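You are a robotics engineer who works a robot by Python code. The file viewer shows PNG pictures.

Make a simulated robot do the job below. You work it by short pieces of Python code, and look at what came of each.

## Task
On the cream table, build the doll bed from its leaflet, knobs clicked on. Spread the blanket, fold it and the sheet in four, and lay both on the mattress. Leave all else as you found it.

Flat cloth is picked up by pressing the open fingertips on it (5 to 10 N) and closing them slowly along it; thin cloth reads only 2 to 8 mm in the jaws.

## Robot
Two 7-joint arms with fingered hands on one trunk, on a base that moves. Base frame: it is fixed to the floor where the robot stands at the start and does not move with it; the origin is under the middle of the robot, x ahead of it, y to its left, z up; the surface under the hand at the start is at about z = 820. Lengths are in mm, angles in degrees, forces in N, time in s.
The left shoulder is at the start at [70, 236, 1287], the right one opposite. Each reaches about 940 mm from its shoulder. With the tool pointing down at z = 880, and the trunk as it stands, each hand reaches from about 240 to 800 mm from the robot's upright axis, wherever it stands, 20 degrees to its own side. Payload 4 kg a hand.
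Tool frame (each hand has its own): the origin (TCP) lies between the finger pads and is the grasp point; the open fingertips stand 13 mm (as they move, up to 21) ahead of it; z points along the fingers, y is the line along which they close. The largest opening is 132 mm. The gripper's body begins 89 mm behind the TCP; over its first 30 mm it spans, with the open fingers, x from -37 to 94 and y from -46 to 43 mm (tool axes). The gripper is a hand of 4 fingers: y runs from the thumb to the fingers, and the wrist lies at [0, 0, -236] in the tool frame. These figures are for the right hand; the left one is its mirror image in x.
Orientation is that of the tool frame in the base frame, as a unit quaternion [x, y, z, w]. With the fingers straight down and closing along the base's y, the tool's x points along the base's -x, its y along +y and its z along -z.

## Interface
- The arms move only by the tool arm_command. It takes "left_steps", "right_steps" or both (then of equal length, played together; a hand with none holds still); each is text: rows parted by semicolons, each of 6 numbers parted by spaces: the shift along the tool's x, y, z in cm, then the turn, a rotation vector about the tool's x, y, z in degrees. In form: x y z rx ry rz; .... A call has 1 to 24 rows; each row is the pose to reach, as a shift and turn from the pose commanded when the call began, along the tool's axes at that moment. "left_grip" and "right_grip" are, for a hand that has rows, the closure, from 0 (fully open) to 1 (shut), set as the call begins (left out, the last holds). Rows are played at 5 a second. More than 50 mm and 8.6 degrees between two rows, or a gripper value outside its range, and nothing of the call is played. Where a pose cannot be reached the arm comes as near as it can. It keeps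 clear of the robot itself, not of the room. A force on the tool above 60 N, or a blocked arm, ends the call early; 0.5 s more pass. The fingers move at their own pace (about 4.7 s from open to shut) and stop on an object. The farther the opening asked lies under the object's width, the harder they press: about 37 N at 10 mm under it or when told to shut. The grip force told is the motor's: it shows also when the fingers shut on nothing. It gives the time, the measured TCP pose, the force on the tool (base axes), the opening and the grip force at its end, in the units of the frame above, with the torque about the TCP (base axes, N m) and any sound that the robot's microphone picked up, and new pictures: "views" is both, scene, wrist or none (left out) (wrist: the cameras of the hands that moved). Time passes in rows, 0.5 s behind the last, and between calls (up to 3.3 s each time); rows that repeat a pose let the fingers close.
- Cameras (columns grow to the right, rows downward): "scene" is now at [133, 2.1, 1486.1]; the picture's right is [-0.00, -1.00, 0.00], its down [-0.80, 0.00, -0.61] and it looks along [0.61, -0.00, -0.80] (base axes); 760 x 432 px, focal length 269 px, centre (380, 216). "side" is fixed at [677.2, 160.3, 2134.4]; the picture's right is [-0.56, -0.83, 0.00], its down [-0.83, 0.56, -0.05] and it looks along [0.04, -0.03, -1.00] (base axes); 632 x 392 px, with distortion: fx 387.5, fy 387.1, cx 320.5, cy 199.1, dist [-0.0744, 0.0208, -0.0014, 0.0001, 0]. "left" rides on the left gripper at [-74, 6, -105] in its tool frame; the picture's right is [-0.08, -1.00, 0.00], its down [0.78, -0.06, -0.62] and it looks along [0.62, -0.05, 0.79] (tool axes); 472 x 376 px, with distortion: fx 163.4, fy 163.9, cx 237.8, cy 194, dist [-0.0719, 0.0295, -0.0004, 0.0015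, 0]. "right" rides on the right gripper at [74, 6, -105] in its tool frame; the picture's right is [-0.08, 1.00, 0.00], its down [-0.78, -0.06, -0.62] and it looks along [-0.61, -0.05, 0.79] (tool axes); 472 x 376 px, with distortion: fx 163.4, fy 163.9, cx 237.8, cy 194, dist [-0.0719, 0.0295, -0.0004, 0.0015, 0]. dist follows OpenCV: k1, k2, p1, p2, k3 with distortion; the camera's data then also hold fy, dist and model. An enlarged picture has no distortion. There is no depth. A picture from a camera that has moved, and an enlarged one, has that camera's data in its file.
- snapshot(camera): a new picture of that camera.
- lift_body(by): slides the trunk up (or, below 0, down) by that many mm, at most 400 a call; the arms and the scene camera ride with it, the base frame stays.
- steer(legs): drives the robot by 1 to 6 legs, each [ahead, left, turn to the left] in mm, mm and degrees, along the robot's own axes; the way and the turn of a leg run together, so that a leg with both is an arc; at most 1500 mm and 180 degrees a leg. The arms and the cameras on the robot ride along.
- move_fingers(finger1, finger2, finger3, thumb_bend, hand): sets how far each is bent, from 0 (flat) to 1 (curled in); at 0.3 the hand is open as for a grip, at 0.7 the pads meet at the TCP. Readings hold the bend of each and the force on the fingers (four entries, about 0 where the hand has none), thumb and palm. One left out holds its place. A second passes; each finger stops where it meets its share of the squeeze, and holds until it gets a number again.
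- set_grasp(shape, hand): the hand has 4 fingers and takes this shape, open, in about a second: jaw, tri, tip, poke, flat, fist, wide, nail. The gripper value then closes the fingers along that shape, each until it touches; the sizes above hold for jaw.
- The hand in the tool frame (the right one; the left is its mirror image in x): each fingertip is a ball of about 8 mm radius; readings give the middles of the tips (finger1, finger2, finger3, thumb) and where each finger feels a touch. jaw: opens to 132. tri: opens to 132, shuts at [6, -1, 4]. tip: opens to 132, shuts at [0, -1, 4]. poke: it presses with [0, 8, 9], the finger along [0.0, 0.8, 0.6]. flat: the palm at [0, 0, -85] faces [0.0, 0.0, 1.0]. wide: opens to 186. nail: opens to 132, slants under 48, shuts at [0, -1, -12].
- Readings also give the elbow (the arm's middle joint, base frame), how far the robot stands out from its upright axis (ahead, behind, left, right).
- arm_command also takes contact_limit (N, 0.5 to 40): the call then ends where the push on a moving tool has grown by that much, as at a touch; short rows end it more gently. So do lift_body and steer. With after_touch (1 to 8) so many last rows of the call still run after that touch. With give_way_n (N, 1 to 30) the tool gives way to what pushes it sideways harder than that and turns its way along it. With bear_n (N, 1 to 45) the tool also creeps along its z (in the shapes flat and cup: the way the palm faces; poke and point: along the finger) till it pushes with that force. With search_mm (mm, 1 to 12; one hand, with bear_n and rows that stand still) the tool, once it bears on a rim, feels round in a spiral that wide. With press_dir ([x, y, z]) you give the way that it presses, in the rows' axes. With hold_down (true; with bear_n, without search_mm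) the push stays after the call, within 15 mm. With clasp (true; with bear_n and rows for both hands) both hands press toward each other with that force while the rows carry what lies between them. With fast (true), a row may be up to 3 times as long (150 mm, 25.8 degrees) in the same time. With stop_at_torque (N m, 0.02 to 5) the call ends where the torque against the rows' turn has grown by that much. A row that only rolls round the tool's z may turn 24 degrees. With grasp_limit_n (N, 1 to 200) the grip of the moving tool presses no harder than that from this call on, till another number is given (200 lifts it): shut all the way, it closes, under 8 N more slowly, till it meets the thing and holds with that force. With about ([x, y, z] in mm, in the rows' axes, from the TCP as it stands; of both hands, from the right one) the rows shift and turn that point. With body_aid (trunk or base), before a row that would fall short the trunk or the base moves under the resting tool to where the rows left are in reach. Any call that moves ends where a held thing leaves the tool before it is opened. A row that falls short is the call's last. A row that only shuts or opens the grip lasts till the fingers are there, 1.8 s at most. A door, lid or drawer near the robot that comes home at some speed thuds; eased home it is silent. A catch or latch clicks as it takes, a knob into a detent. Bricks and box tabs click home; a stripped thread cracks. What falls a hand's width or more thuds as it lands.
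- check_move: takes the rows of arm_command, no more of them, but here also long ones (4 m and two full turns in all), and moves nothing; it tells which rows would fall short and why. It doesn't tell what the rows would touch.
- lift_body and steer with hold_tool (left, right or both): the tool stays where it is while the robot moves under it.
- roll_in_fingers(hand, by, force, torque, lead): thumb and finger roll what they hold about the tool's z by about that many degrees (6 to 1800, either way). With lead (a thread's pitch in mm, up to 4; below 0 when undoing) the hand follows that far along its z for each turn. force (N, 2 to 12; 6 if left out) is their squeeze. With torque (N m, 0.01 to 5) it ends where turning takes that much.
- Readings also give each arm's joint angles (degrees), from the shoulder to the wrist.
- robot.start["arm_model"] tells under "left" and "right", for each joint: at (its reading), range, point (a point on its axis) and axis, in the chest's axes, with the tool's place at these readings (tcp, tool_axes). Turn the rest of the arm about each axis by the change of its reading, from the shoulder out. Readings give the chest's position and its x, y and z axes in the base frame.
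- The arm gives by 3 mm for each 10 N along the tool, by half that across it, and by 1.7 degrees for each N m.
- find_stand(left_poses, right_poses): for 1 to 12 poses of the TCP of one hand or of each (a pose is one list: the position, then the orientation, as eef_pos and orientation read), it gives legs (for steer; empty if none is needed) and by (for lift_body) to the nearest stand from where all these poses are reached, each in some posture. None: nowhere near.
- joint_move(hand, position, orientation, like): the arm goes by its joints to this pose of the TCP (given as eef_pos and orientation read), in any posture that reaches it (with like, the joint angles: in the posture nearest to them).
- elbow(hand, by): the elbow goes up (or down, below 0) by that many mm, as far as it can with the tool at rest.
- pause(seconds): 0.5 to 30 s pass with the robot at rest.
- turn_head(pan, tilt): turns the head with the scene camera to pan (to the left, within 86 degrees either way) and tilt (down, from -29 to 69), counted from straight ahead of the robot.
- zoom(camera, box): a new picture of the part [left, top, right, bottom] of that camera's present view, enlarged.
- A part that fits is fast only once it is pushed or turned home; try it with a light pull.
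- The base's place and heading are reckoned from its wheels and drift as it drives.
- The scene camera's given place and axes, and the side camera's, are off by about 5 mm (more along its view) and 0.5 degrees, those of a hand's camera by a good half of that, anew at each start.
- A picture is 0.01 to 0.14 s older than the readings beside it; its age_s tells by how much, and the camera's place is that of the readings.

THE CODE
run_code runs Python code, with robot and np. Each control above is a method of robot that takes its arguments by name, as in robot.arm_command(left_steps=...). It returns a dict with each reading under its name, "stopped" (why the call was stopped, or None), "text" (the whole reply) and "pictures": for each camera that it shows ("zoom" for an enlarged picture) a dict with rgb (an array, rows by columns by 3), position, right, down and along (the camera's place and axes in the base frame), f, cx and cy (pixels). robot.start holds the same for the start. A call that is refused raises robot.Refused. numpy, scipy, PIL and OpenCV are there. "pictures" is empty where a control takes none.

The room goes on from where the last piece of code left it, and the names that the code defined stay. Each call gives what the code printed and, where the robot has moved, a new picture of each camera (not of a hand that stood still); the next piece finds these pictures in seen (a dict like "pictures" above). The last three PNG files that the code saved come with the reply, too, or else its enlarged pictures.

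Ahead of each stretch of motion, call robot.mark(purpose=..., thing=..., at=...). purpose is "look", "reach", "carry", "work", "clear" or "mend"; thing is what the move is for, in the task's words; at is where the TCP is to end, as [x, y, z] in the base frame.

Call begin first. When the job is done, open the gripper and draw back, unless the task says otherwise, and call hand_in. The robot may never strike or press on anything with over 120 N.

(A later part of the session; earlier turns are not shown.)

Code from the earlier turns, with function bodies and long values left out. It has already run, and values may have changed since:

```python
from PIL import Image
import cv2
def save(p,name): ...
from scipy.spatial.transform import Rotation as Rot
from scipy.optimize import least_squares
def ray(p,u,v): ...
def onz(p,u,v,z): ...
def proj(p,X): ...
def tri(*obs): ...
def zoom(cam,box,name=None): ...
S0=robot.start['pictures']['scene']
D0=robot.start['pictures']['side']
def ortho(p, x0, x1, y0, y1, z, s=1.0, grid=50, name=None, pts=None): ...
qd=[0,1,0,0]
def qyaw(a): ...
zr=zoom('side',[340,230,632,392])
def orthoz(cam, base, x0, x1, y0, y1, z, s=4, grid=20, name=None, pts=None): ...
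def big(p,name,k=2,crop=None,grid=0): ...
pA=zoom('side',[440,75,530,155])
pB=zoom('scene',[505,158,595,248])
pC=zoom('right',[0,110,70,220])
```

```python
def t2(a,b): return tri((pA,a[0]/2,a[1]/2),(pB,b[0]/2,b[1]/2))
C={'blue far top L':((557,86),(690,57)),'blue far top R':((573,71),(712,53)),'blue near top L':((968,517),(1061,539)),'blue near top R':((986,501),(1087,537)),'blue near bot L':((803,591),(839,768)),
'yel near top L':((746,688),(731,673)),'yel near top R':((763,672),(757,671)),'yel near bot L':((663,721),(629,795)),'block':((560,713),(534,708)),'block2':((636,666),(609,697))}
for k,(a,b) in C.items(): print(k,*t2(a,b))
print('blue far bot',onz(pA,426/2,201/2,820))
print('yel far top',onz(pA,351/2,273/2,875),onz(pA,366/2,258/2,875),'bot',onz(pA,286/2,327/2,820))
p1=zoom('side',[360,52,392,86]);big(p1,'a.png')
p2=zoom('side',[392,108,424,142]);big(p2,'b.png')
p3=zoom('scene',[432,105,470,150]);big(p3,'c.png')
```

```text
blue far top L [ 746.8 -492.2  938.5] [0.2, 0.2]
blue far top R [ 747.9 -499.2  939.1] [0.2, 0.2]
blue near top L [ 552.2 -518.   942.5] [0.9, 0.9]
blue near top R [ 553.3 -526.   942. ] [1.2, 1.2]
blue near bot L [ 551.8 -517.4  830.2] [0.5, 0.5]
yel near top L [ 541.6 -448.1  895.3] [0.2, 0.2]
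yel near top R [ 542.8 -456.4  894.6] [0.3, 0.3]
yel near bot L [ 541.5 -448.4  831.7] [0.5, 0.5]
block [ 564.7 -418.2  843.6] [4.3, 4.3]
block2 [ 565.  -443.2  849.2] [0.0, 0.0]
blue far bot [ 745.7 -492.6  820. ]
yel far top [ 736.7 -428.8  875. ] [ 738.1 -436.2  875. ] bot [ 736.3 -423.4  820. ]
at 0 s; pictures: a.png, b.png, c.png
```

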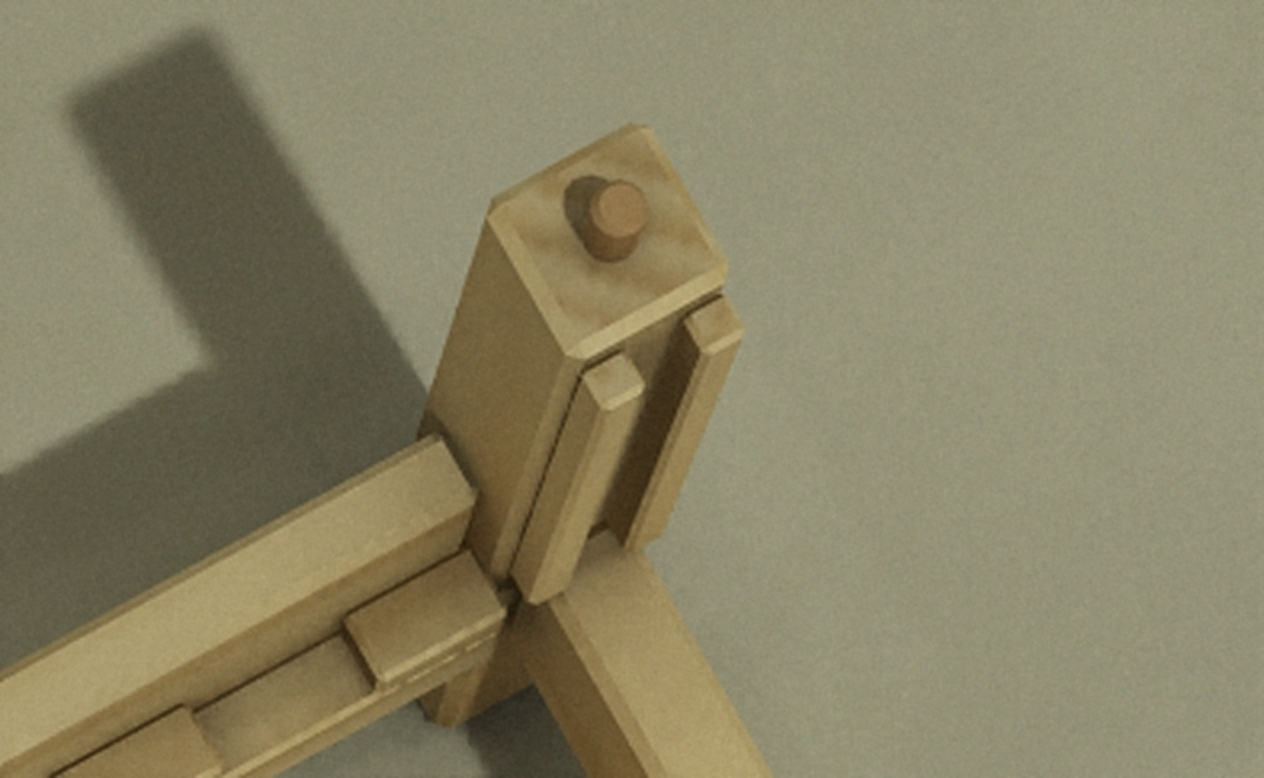

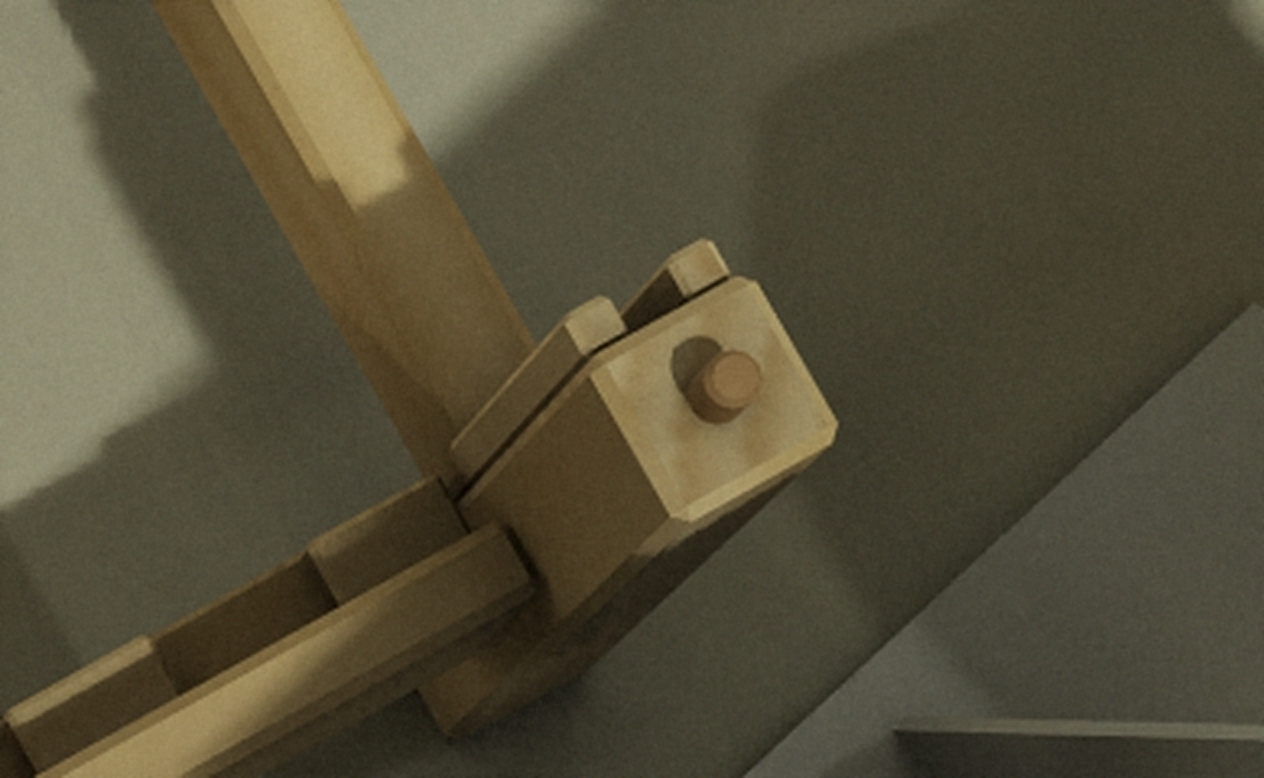

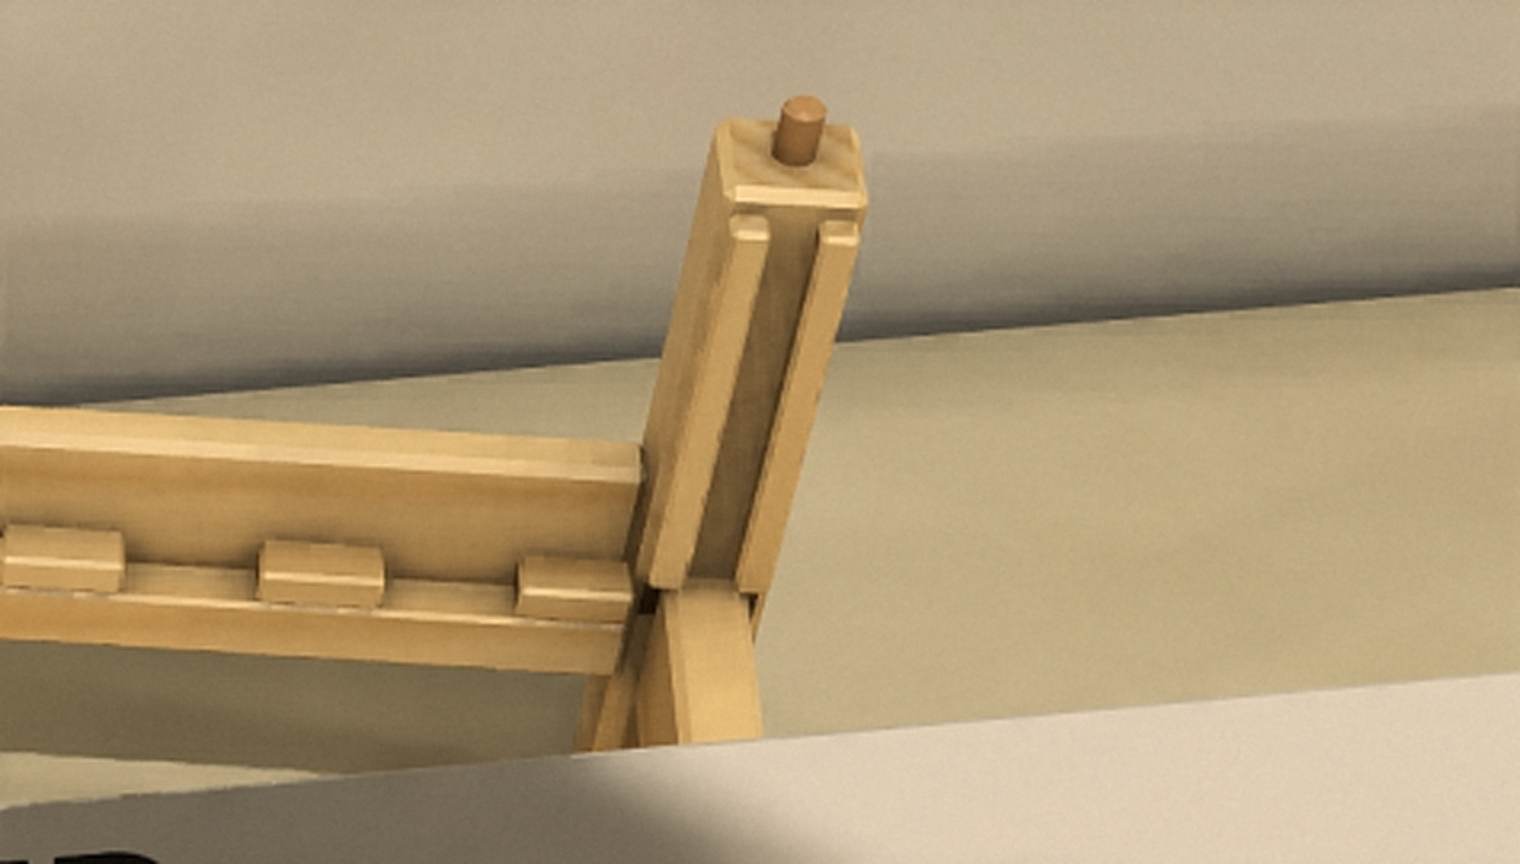

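```python
def t3(a,b): return tri((p1,a[0]/2,a[1]/2),(p3,b[0]/2,b[1]/2))
for k,(a,b) in {'peg':((619,206),(805,108)),'pegbase':((607,236),(797,150)),'top corner near-left':((570,350),(735,186)),'top near right':((720,272),(860,191)),'strip L':((613,380),(749,227)),'strip R':((714,323),(839,232)),'groove bottom':((580,560),(710,585)),
  'block near-left top':((380,676),(522,587)),'block nr':((500,607),(628,594)),'rail top end near':((471,488),(638,470)),'rail top far':((440,440),(638,447))}.items(): print(k,*t3(a,b))
print('near head peg',onz(p2,734/2,377/2,972))
p4=zoom('side',[260,98,295,133]);big(p4,'a.png')
p5=zoom('side',[295,160,330,195]);big(p5,'b.png')
p6=zoom('right',[250,175,310,305]);big(p6,'c.png',2)
```

```text
peg [ 977.9 -251.5  972.9] [2.5, 2.5]
pegbase [ 977.4 -251.2  964.8] [3.0, 3.0]
top corner near-left [ 967.3 -238.4  964. ] [3.2, 3.2]
top near right [ 964.4 -260.7  964.9] [2.6, 2.6]
strip L [ 961.5 -241.6  959.6] [2.5, 2.5]
strip R [ 960.3 -257.7  959.4] [2.4, 2.4]
groove bottom [ 960.2 -248.7  884.7] [3.5, 3.5]
block near-left top [ 963.1 -214.5  882.3] [2.8, 2.8]
block nr [ 961.8 -234.9  881.8] [2.5, 2.5]
rail top end near [ 974.4 -235.3  900.4] [2.3, 2.3]
rail top far [ 983.  -236.4  899.4] [2.7, 2.7]
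near head peg [ 751.3 -229.4  972. ]
at 0 s; pictures: a.png, b.png, c.png
```

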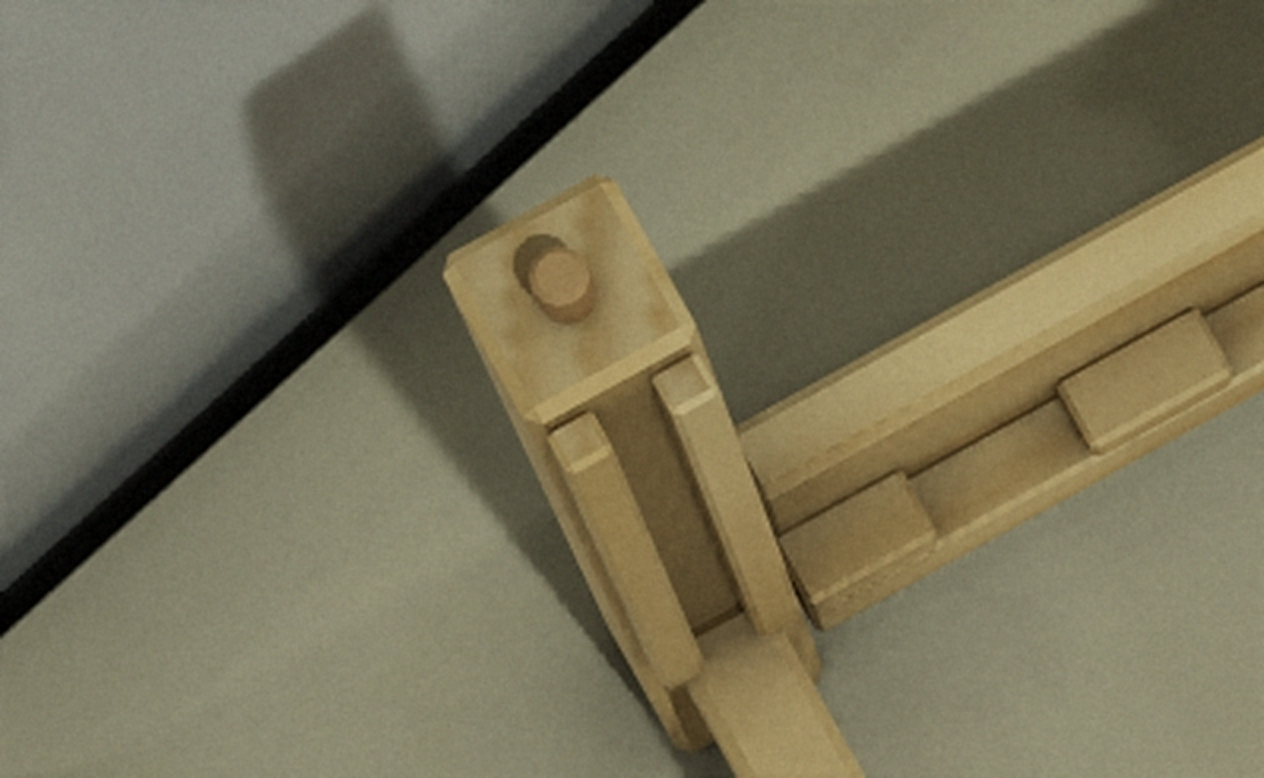

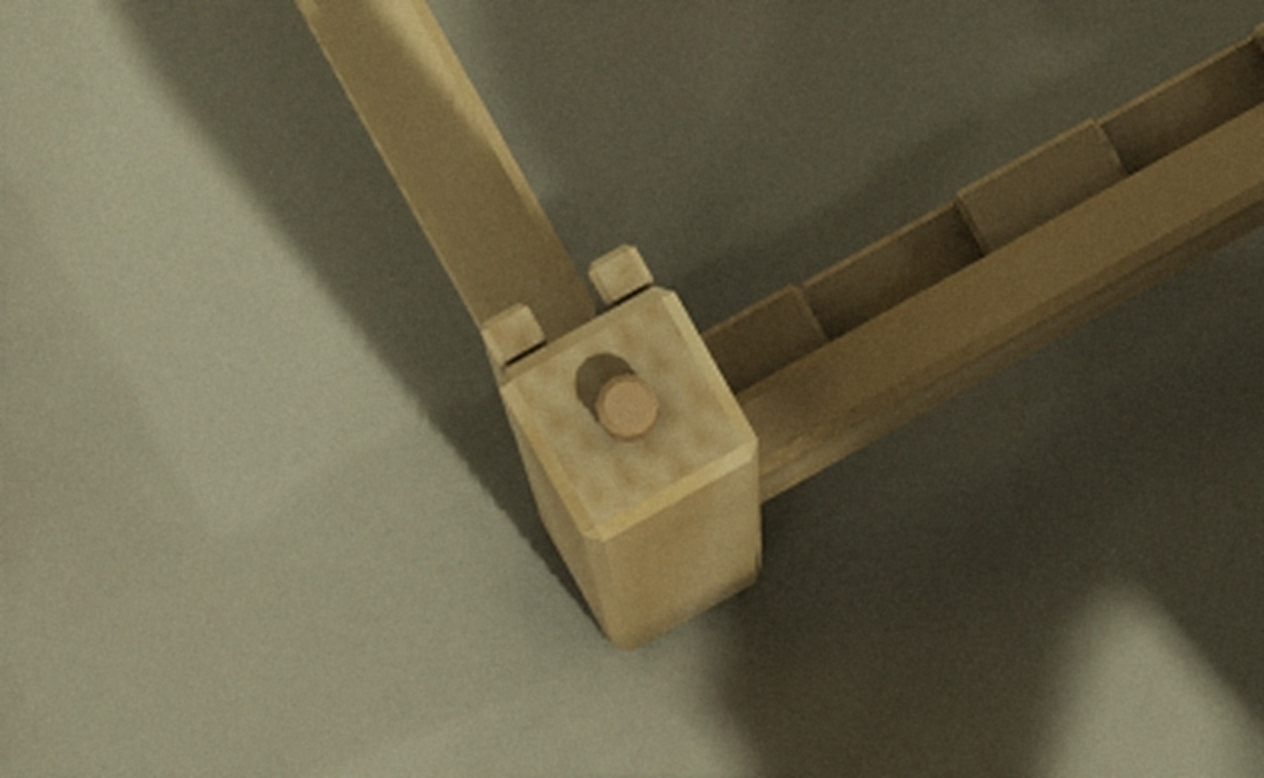

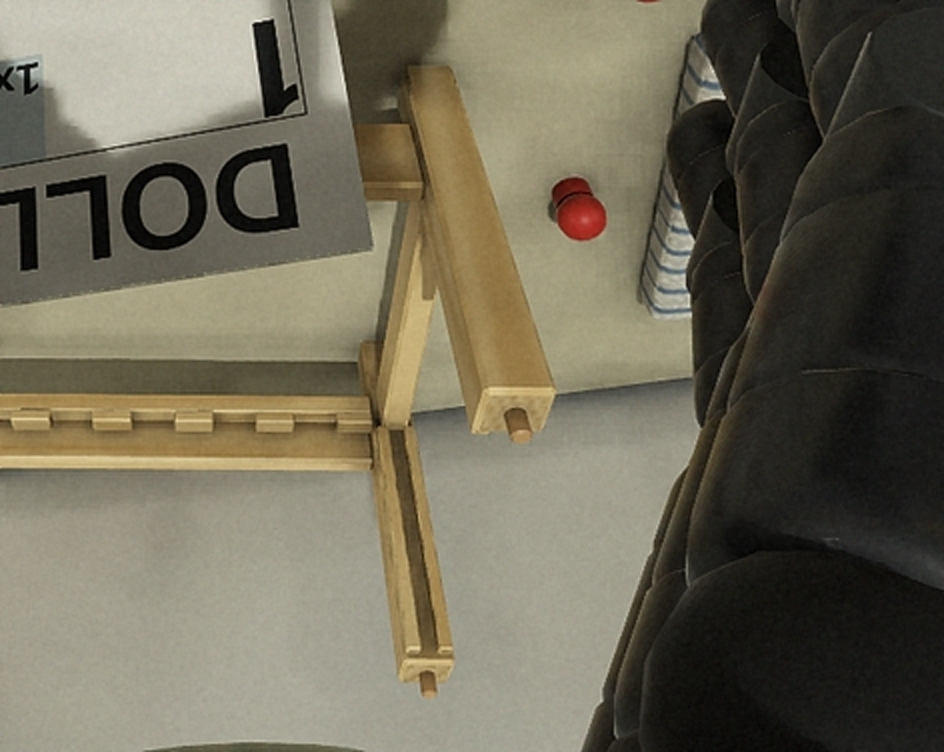

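```python
print('far left peg',*tri((p4,559/2,278/2),(p6,429/2,692/2)))
print('near left peg',*tri((p5,628/2,406/2),(p6,520/2,436/2)))
print('near left foot',*tri((p5,760/2,575/2),(p6,410/2,68/2)))
for z in (972,990,1000,1010,1020):
    a=onz(p4,559/2,278/2,z);b=onz(p5,628/2,406/2,z);c=onz(p1,619/2,206/2,972);d=onz(p2,734/2,377/2,972)
    print(z,a,b,c,d,np.linalg.norm(a-b),np.linalg.norm(c-d),np.degrees(np.arctan2(*(a-b)[[1,0]])),np.degrees(np.arctan2(*(c-d)[[1,0]])),np.degrees(np.arctan2(-(a-c)[0],(a-c)[1])),np.degrees(np.arctan2(-(b-d)[0],(b-d)[1])))
```

```text
far left peg [1003.6   96.1 1041. ] [2.9, 2.9]
near left peg [ 781.2  115.2 1037.8] [3.2, 3.2]
near left foot [767.3 106.2 839.4] [2.5, 2.5]
972 [1023.6   95.2  972. ] [786.4 115.7 972. ] [ 978.1 -249.2  972. ] [ 751.3 -229.4  972. ] 238.0772854043037 227.69192519889637 -4.949037612342842 -5.005912886781027 -7.525581766399291 -5.813169610931919
990 [1018.3   96.2  990. ] [784.7 116.4 990. ] [ 978.1 -249.2  972. ] [ 751.3 -229.4  972. ] 234.390610303411 227.69192519889637 -4.94903761234285 -5.005912886781027 -6.627460588272232 -5.524045059733022
1000 [1015.3   96.7 1000. ] [ 783.8  116.8 1000. ] [ 978.1 -249.2  972. ] [ 751.3 -229.4  972. ] 232.34245746958183 227.69192519889637 -4.94903761234285 -5.005912886781027 -6.129330037023173 -5.363796377734029
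1010 [1012.3   97.3 1010. ] [ 782.9  117.2 1010. ] [ 978.1 -249.2  972. ] [ 751.3 -229.4  972. ] 230.29430463575267 227.69192519889637 -4.94903761234285 -5.005912886781027 -5.63188316247568 -5.2038186331446425
1020 [1009.3   97.9 1020. ] [ 781.9  117.5 1020. ] [ 978.1 -249.2  972. ] [ 751.3 -229.4  972. ] 228.2461518019235 227.69192519889637 -4.949037612342849 -5.005912886781027 -5.1351933863931505 -5.044113627454304
at 0 s; pictures: none, as the robot has not moved
```

```python
AM=robot.start['arm_model']
def fk(hand,q,full=False):
    m=AM[hand];R=np.eye(3);t=np.zeros(3);pts=[]
    for i in range(7):
        a=np.array(m['axis'][i]);a=a/np.linalg.norm(a);p=np.array(m['point'][i])
        pts.append(R@p+t)
        Ri=Rot.from_rotvec(a*np.radians(q[i]-m['at'][i])).as_matrix()
        t=R@(p-Ri@p)+t;R=R@Ri
    P=R@np.array(m['tcp'])+t;A=R@np.array(m['tool_axes']).T
    return (P,A,pts) if full else (P,A)
def Rz(a): return Rot.from_euler('z',a,degrees=True).as_matrix()
def Rv(v): return Rot.from_rotvec(np.radians(np.array(v,float))).as_matrix()
RD=np.diag([-1.,1,-1])
def Rdown(a): return Rz(a)@RD
def ik(hand,P,A,base=(0,0,0),cz=1286.4,q0=None,tries=1):
    Rb=Rz(base[2]);c=np.array([base[0],base[1],0])+Rb@np.array([5,1.3,cz])
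    Pc=Rb.T@(np.array(P,float)-c);Ac=Rb.T@A
    m=AM[hand];lo,hi=np.array(m['range']).T
    best=None
    for k in range(tries):
        qs=np.array(m['at'] if q0 is None else q0,float)
        if k: qs=qs+np.random.randn(7)*40
        qs=np.clip(qs,lo+3.1,hi-3.1)
        def f(q):
            p,a=fk(hand,q)
            return np.r_[p-Pc,np.degrees(Rot.from_matrix(a@Ac.T).as_rotvec())*4,(q-qs)*0.01]
        s=least_squares(f,qs,bounds=(lo+3,hi-3))
        e=np.linalg.norm(s.fun[:6])
        if best is None or e<best[0]-0.2: best=(e,s.x)
        if e<1: break
    e,q=best
    pts=[Rb@p+c for p in fk(hand,q,True)[2]]
    return e,q,pts
tasks=[('right','blue pick',[650,-508,960],7.5),('right','blue over',[895,108,1180],-5),('right','blue in',[895,108,1020],-5),('right','yel pick',[640,-438,910],7.5),('right','yel in',[865,-239,965],-5),
('left','slat1',[560,190,845],190),('left','slat6',[500,440,845],190),('left','notchR',[868,-195,880],175),('left','notchL',[891,62,880],175),('left','matt',[855,420,850],92),
('left','knob far',[728,750,845],180),('left','pegFL',[1008,98,1050],175),('left','pegFR',[978,-249,1000],175),('left','pegNR',[751,-229,1000],175),('right','pegFR',[978,-249,1000],0),('right','knob1',[870,210,845],0),('right','knob2',[712,215,845],0)]
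for base in [(375,0,0),(380,-50,0)]:
    print(base)
    for h,n,P,y in tasks:
        e,q,pts=ik(h,P,Rdown(y),base,1320,tries=3)
        print('  ',h,n,round(e,1),np.round(q),'elbow',np.round(pts[3]))
```

```text
(375, 0, 0)
   right blue pick 0.0 [ 86. 106. -96. 125. -81.  -5.  12.] elbow [ 382. -579. 1321.]
   right blue over 0.0 [ 126.  -12. -114.   70.  -73.   44.   86.] elbow [ 720. -136. 1509.]
   right blue in 0.0 [ 110.  -12. -118.   74.  -64.   27.   93.] elbow [ 764. -138. 1422.]
   right yel pick 0.0 [ 102.  101. -123.  132.  -76.  -15.   23.] elbow [ 409. -582. 1294.]
   right yel in 0.0 [ 117.   37. -136.  111.  -55.   10.   74.] elbow [ 715. -428. 1430.]
   left slat1 16.8 [  61.   42. -112.  141.  -81.  -43.  110.] elbow [ 684.  446. 1179.]
   left slat6 242.7 [  74.  -10. -144.  141.  -81.  -19. -169.] elbow [ 766.  159. 1206.]
   left notchR 296.1 [-63. 144.  47. 128. -23.  -2.  79.] elbow [ 717.  420. 1437.]
   left notchL 134.4 [-63. 144.  37. 119. -30.   0.  70.] elbow [ 717.  423. 1433.]
   left matt 0.0 [ 50.  62. -63.  89. -81. -17. -66.] elbow [ 600.  528. 1212.]
   left knob far 0.0 [ 25.  67. -10.  34. -81. -25. -50.] elbow [ 533.  552. 1205.]
   left pegFL 0.0 [ 103.   12. -109.   65.  -81.   19.   47.] elbow [ 784.  275. 1392.]
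   left pegFR 312.7 [-63. 144.  58. 119. -26.   3.  80.] elbow [ 717.  417. 1442.]
   left pegNR 260.0 [-63. 144.  62. 136. -30.   2.  94.] elbow [ 716.  416. 1444.]
   right pegFR 0.0 [ 115.   27. -137.   86.  -56.   25.   57.] elbow [ 744. -374. 1435.]
   right knob1 27.9 [ 66. -20. -84.  45. -77. -25.  59.] elbow [ 735.  -88. 1196.]
   right knob2 14.5 [ 66. -20. -97.  72. -81. -21.  91.] elbow [ 733.  -88. 1191.]
(380, -50, 0)
   right blue pick 0.0 [ 84. 103. -95. 134. -81.  -7.  22.] elbow [ 402. -632. 1322.]
   right blue over 3.8 [ 125.  -20. -112.   60.  -76.   45.   84.] elbow [ 717. -141. 1491.]
   right blue in 0.0 [ 107.  -20. -115.   63.  -69.   28.   89.] elbow [ 757. -141. 1399.]
   right yel pick 0.0 [ 106.   94. -130.  139.  -75.  -19.   35.] elbow [ 453. -634. 1300.]
   right yel in 0.0 [ 114.   31. -133.  112.  -56.    9.   81.] elbow [ 740. -446. 1430.]
   left slat1 22.3 [ 39.  61. -86. 141. -81. -45.  85.] elbow [ 574.  475. 1172.]
   left slat6 0.0 [-11. 114. -72. 130.  -6. -16.  19.] elbow [ 482.  513. 1433.]
   left notchR 259.8 [-63. 144.  45. 127. -24.  -2.  78.] elbow [ 722.  371. 1436.]
   left notchL 105.8 [-63. 144.  35. 118. -32.   1.  68.] elbow [ 721.  374. 1432.]
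   left matt 0.0 [ 45.  64. -56.  84. -81. -17. -75.] elbow [ 586.  487. 1212.]
   left knob far 0.1 [  65.   63. -116.   16.  -59.   41.  -31.] elbow [ 612.  480. 1231.]
   left pegFL 69.8 [-63. 144.  57.  98. -57.  16.  58.] elbow [ 722.  367. 1441.]
   left pegFR 275.1 [-63. 144.  57. 118. -28.   4.  79.] elbow [ 722.  367. 1442.]
   left pegNR 222.5 [-63. 144.  61. 136. -33.   2.  94.] elbow [ 722.  366. 1444.]
   right pegFR 0.0 [ 114.   23. -134.   86.  -57.   24.   62.] elbow [ 760. -399. 1435.]
   right knob1 54.1 [ 63. -20. -82.  48. -73. -29.  59.] elbow [ 735. -138. 1184.]
   right knob2 41.6 [ 58. -20. -88.  69. -81. -32.  83.] elbow [ 719. -138. 1154.]
at 0 s; pictures: none, as the robot has not moved
```

```python
m1=zoom('scene',[205,138,325,198]);big(m1,'a.png')
m2=zoom('side',[165,155,295,275]);big(m2,'b.png')
m3=zoom('scene',[275,185,325,210]);big(m3,'c.png')
```

```text
at 0 s; pictures: a.png, b.png, c.png
```

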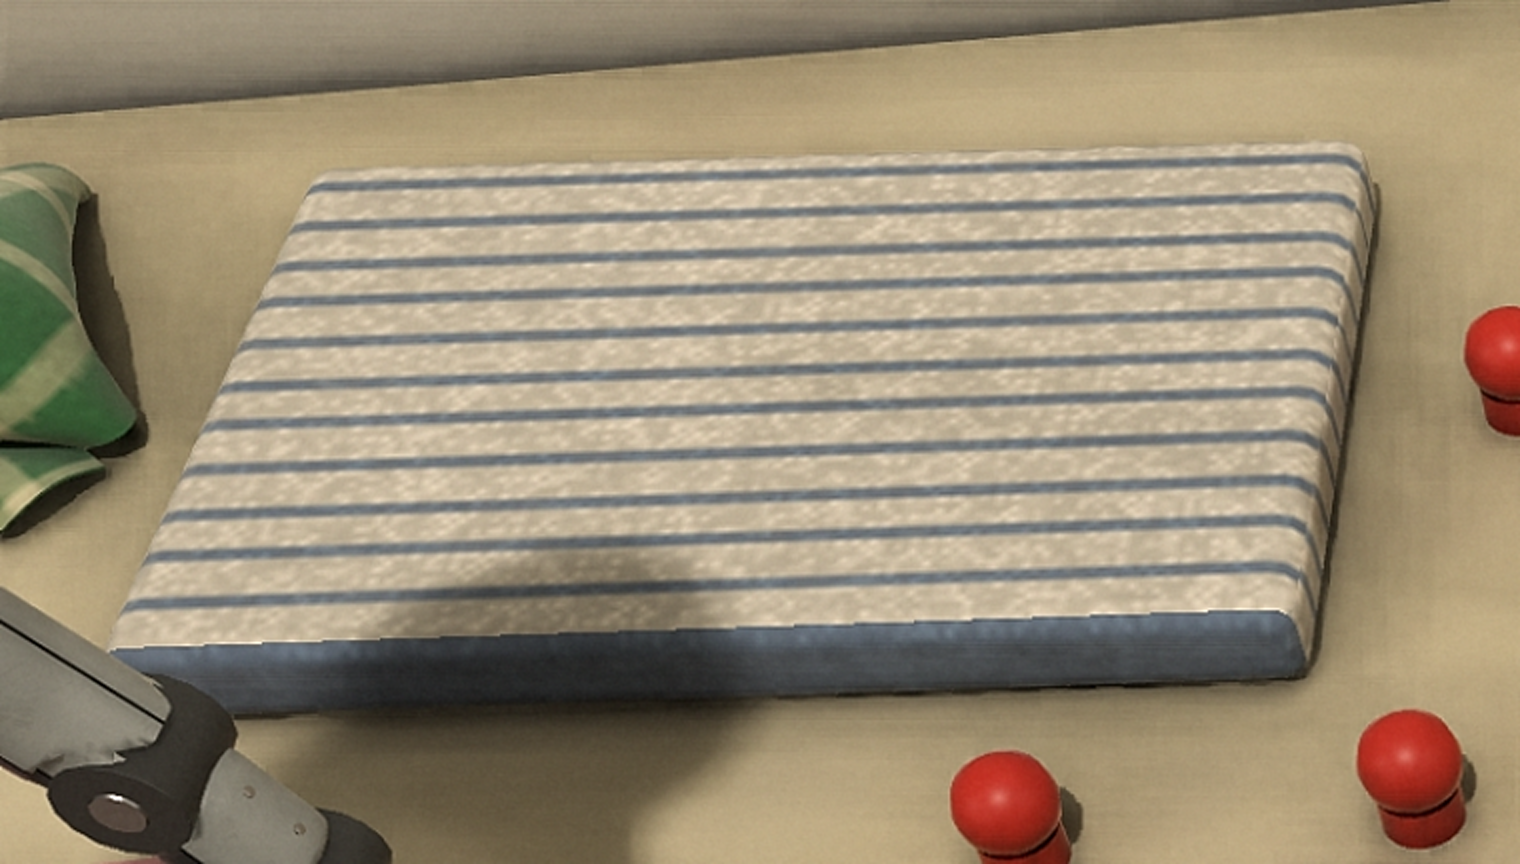

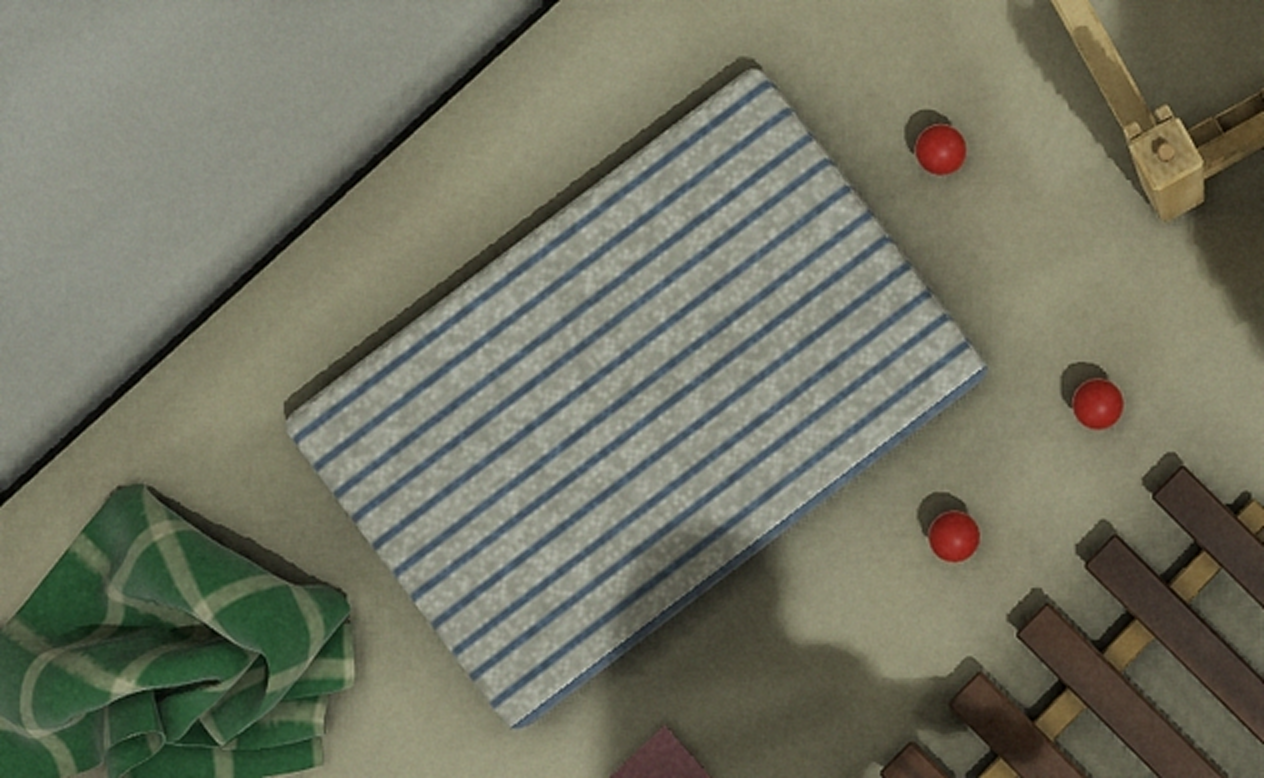

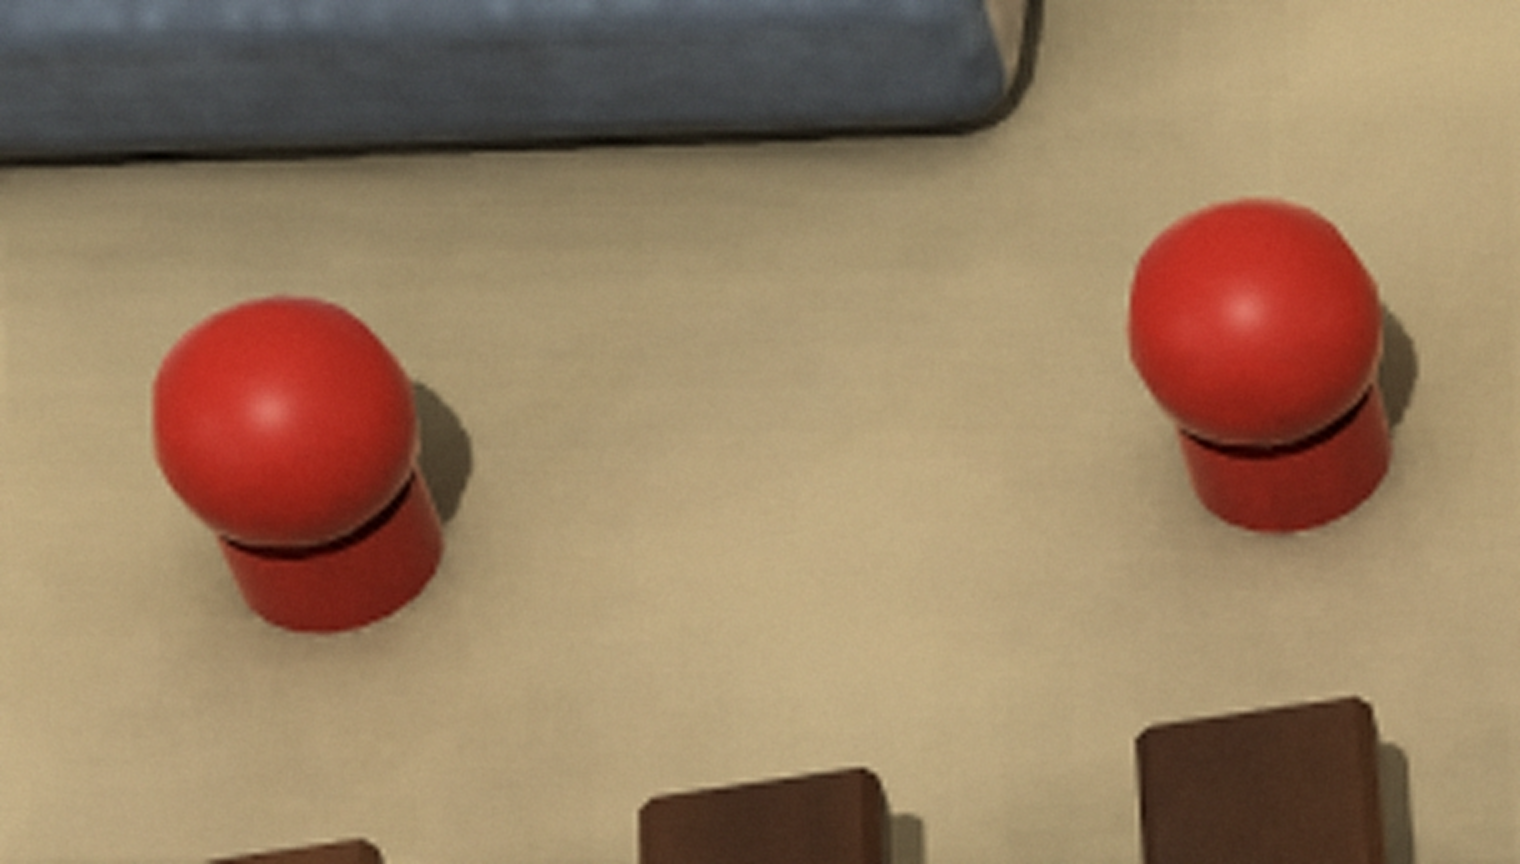

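```python
def t4(a,b): return tri((m2,a[0]/2,a[1]/2),(m1,b[0]/2,b[1]/2))
for k,(a,b) in {'FL':((287,424),(313,174)),'FR':((760,68),(1362,146)),'NR':((984,365),(1290,609)),'NL':((512,726),(108,649)),'knob a':((954,537),(1006,803)),'knob b':((1098,404),(1409,761))}.items(): print(k,*t4(a,b))
M=[onz(m2,a/2,b/2,842) for a,b in ((283,423),(760,65),(988,368),(513,730))]
print(np.array(M),[np.linalg.norm(M[i]-M[i-1]) for i in range(4)])
print('knob c',onz(m2,941/2,150/2,845))
s1=zoom('side',[250,220,365,335]);big(s1,'a.png')
s2=zoom('scene',[212,200,337,290]);big(s2,'b.png')
pb=orthoz('side',D0,740,1030,-290,150,882,3.2,20,'c.png')
```

```text
FL [940.  561.7 846.9] [6.6, 6.6]
FR [955.7 256.5 844.1] [5.7, 5.7]
NR [760.9 246.  847.6] [5.9, 5.9]
NL [745.3 549.6 849.2] [7.6, 7.6]
knob a [696.6 308.3 844.1] [6.8, 6.8]
knob b [710.9 208.6 843.9] [5.9, 5.9]
[[939.8 570.9 842. ]
 [955.9 261.2 842. ]
 [757.  251.2 842. ]
 [740.  559.5 842. ]] [np.float64(200.16857146058632), np.float64(310.0377427305426), np.float64(199.1737295577179), np.float64(308.73702639411533)]
knob c [865.  207.6 845. ]
at 0 s; pictures: a.png, b.png, c.png
```

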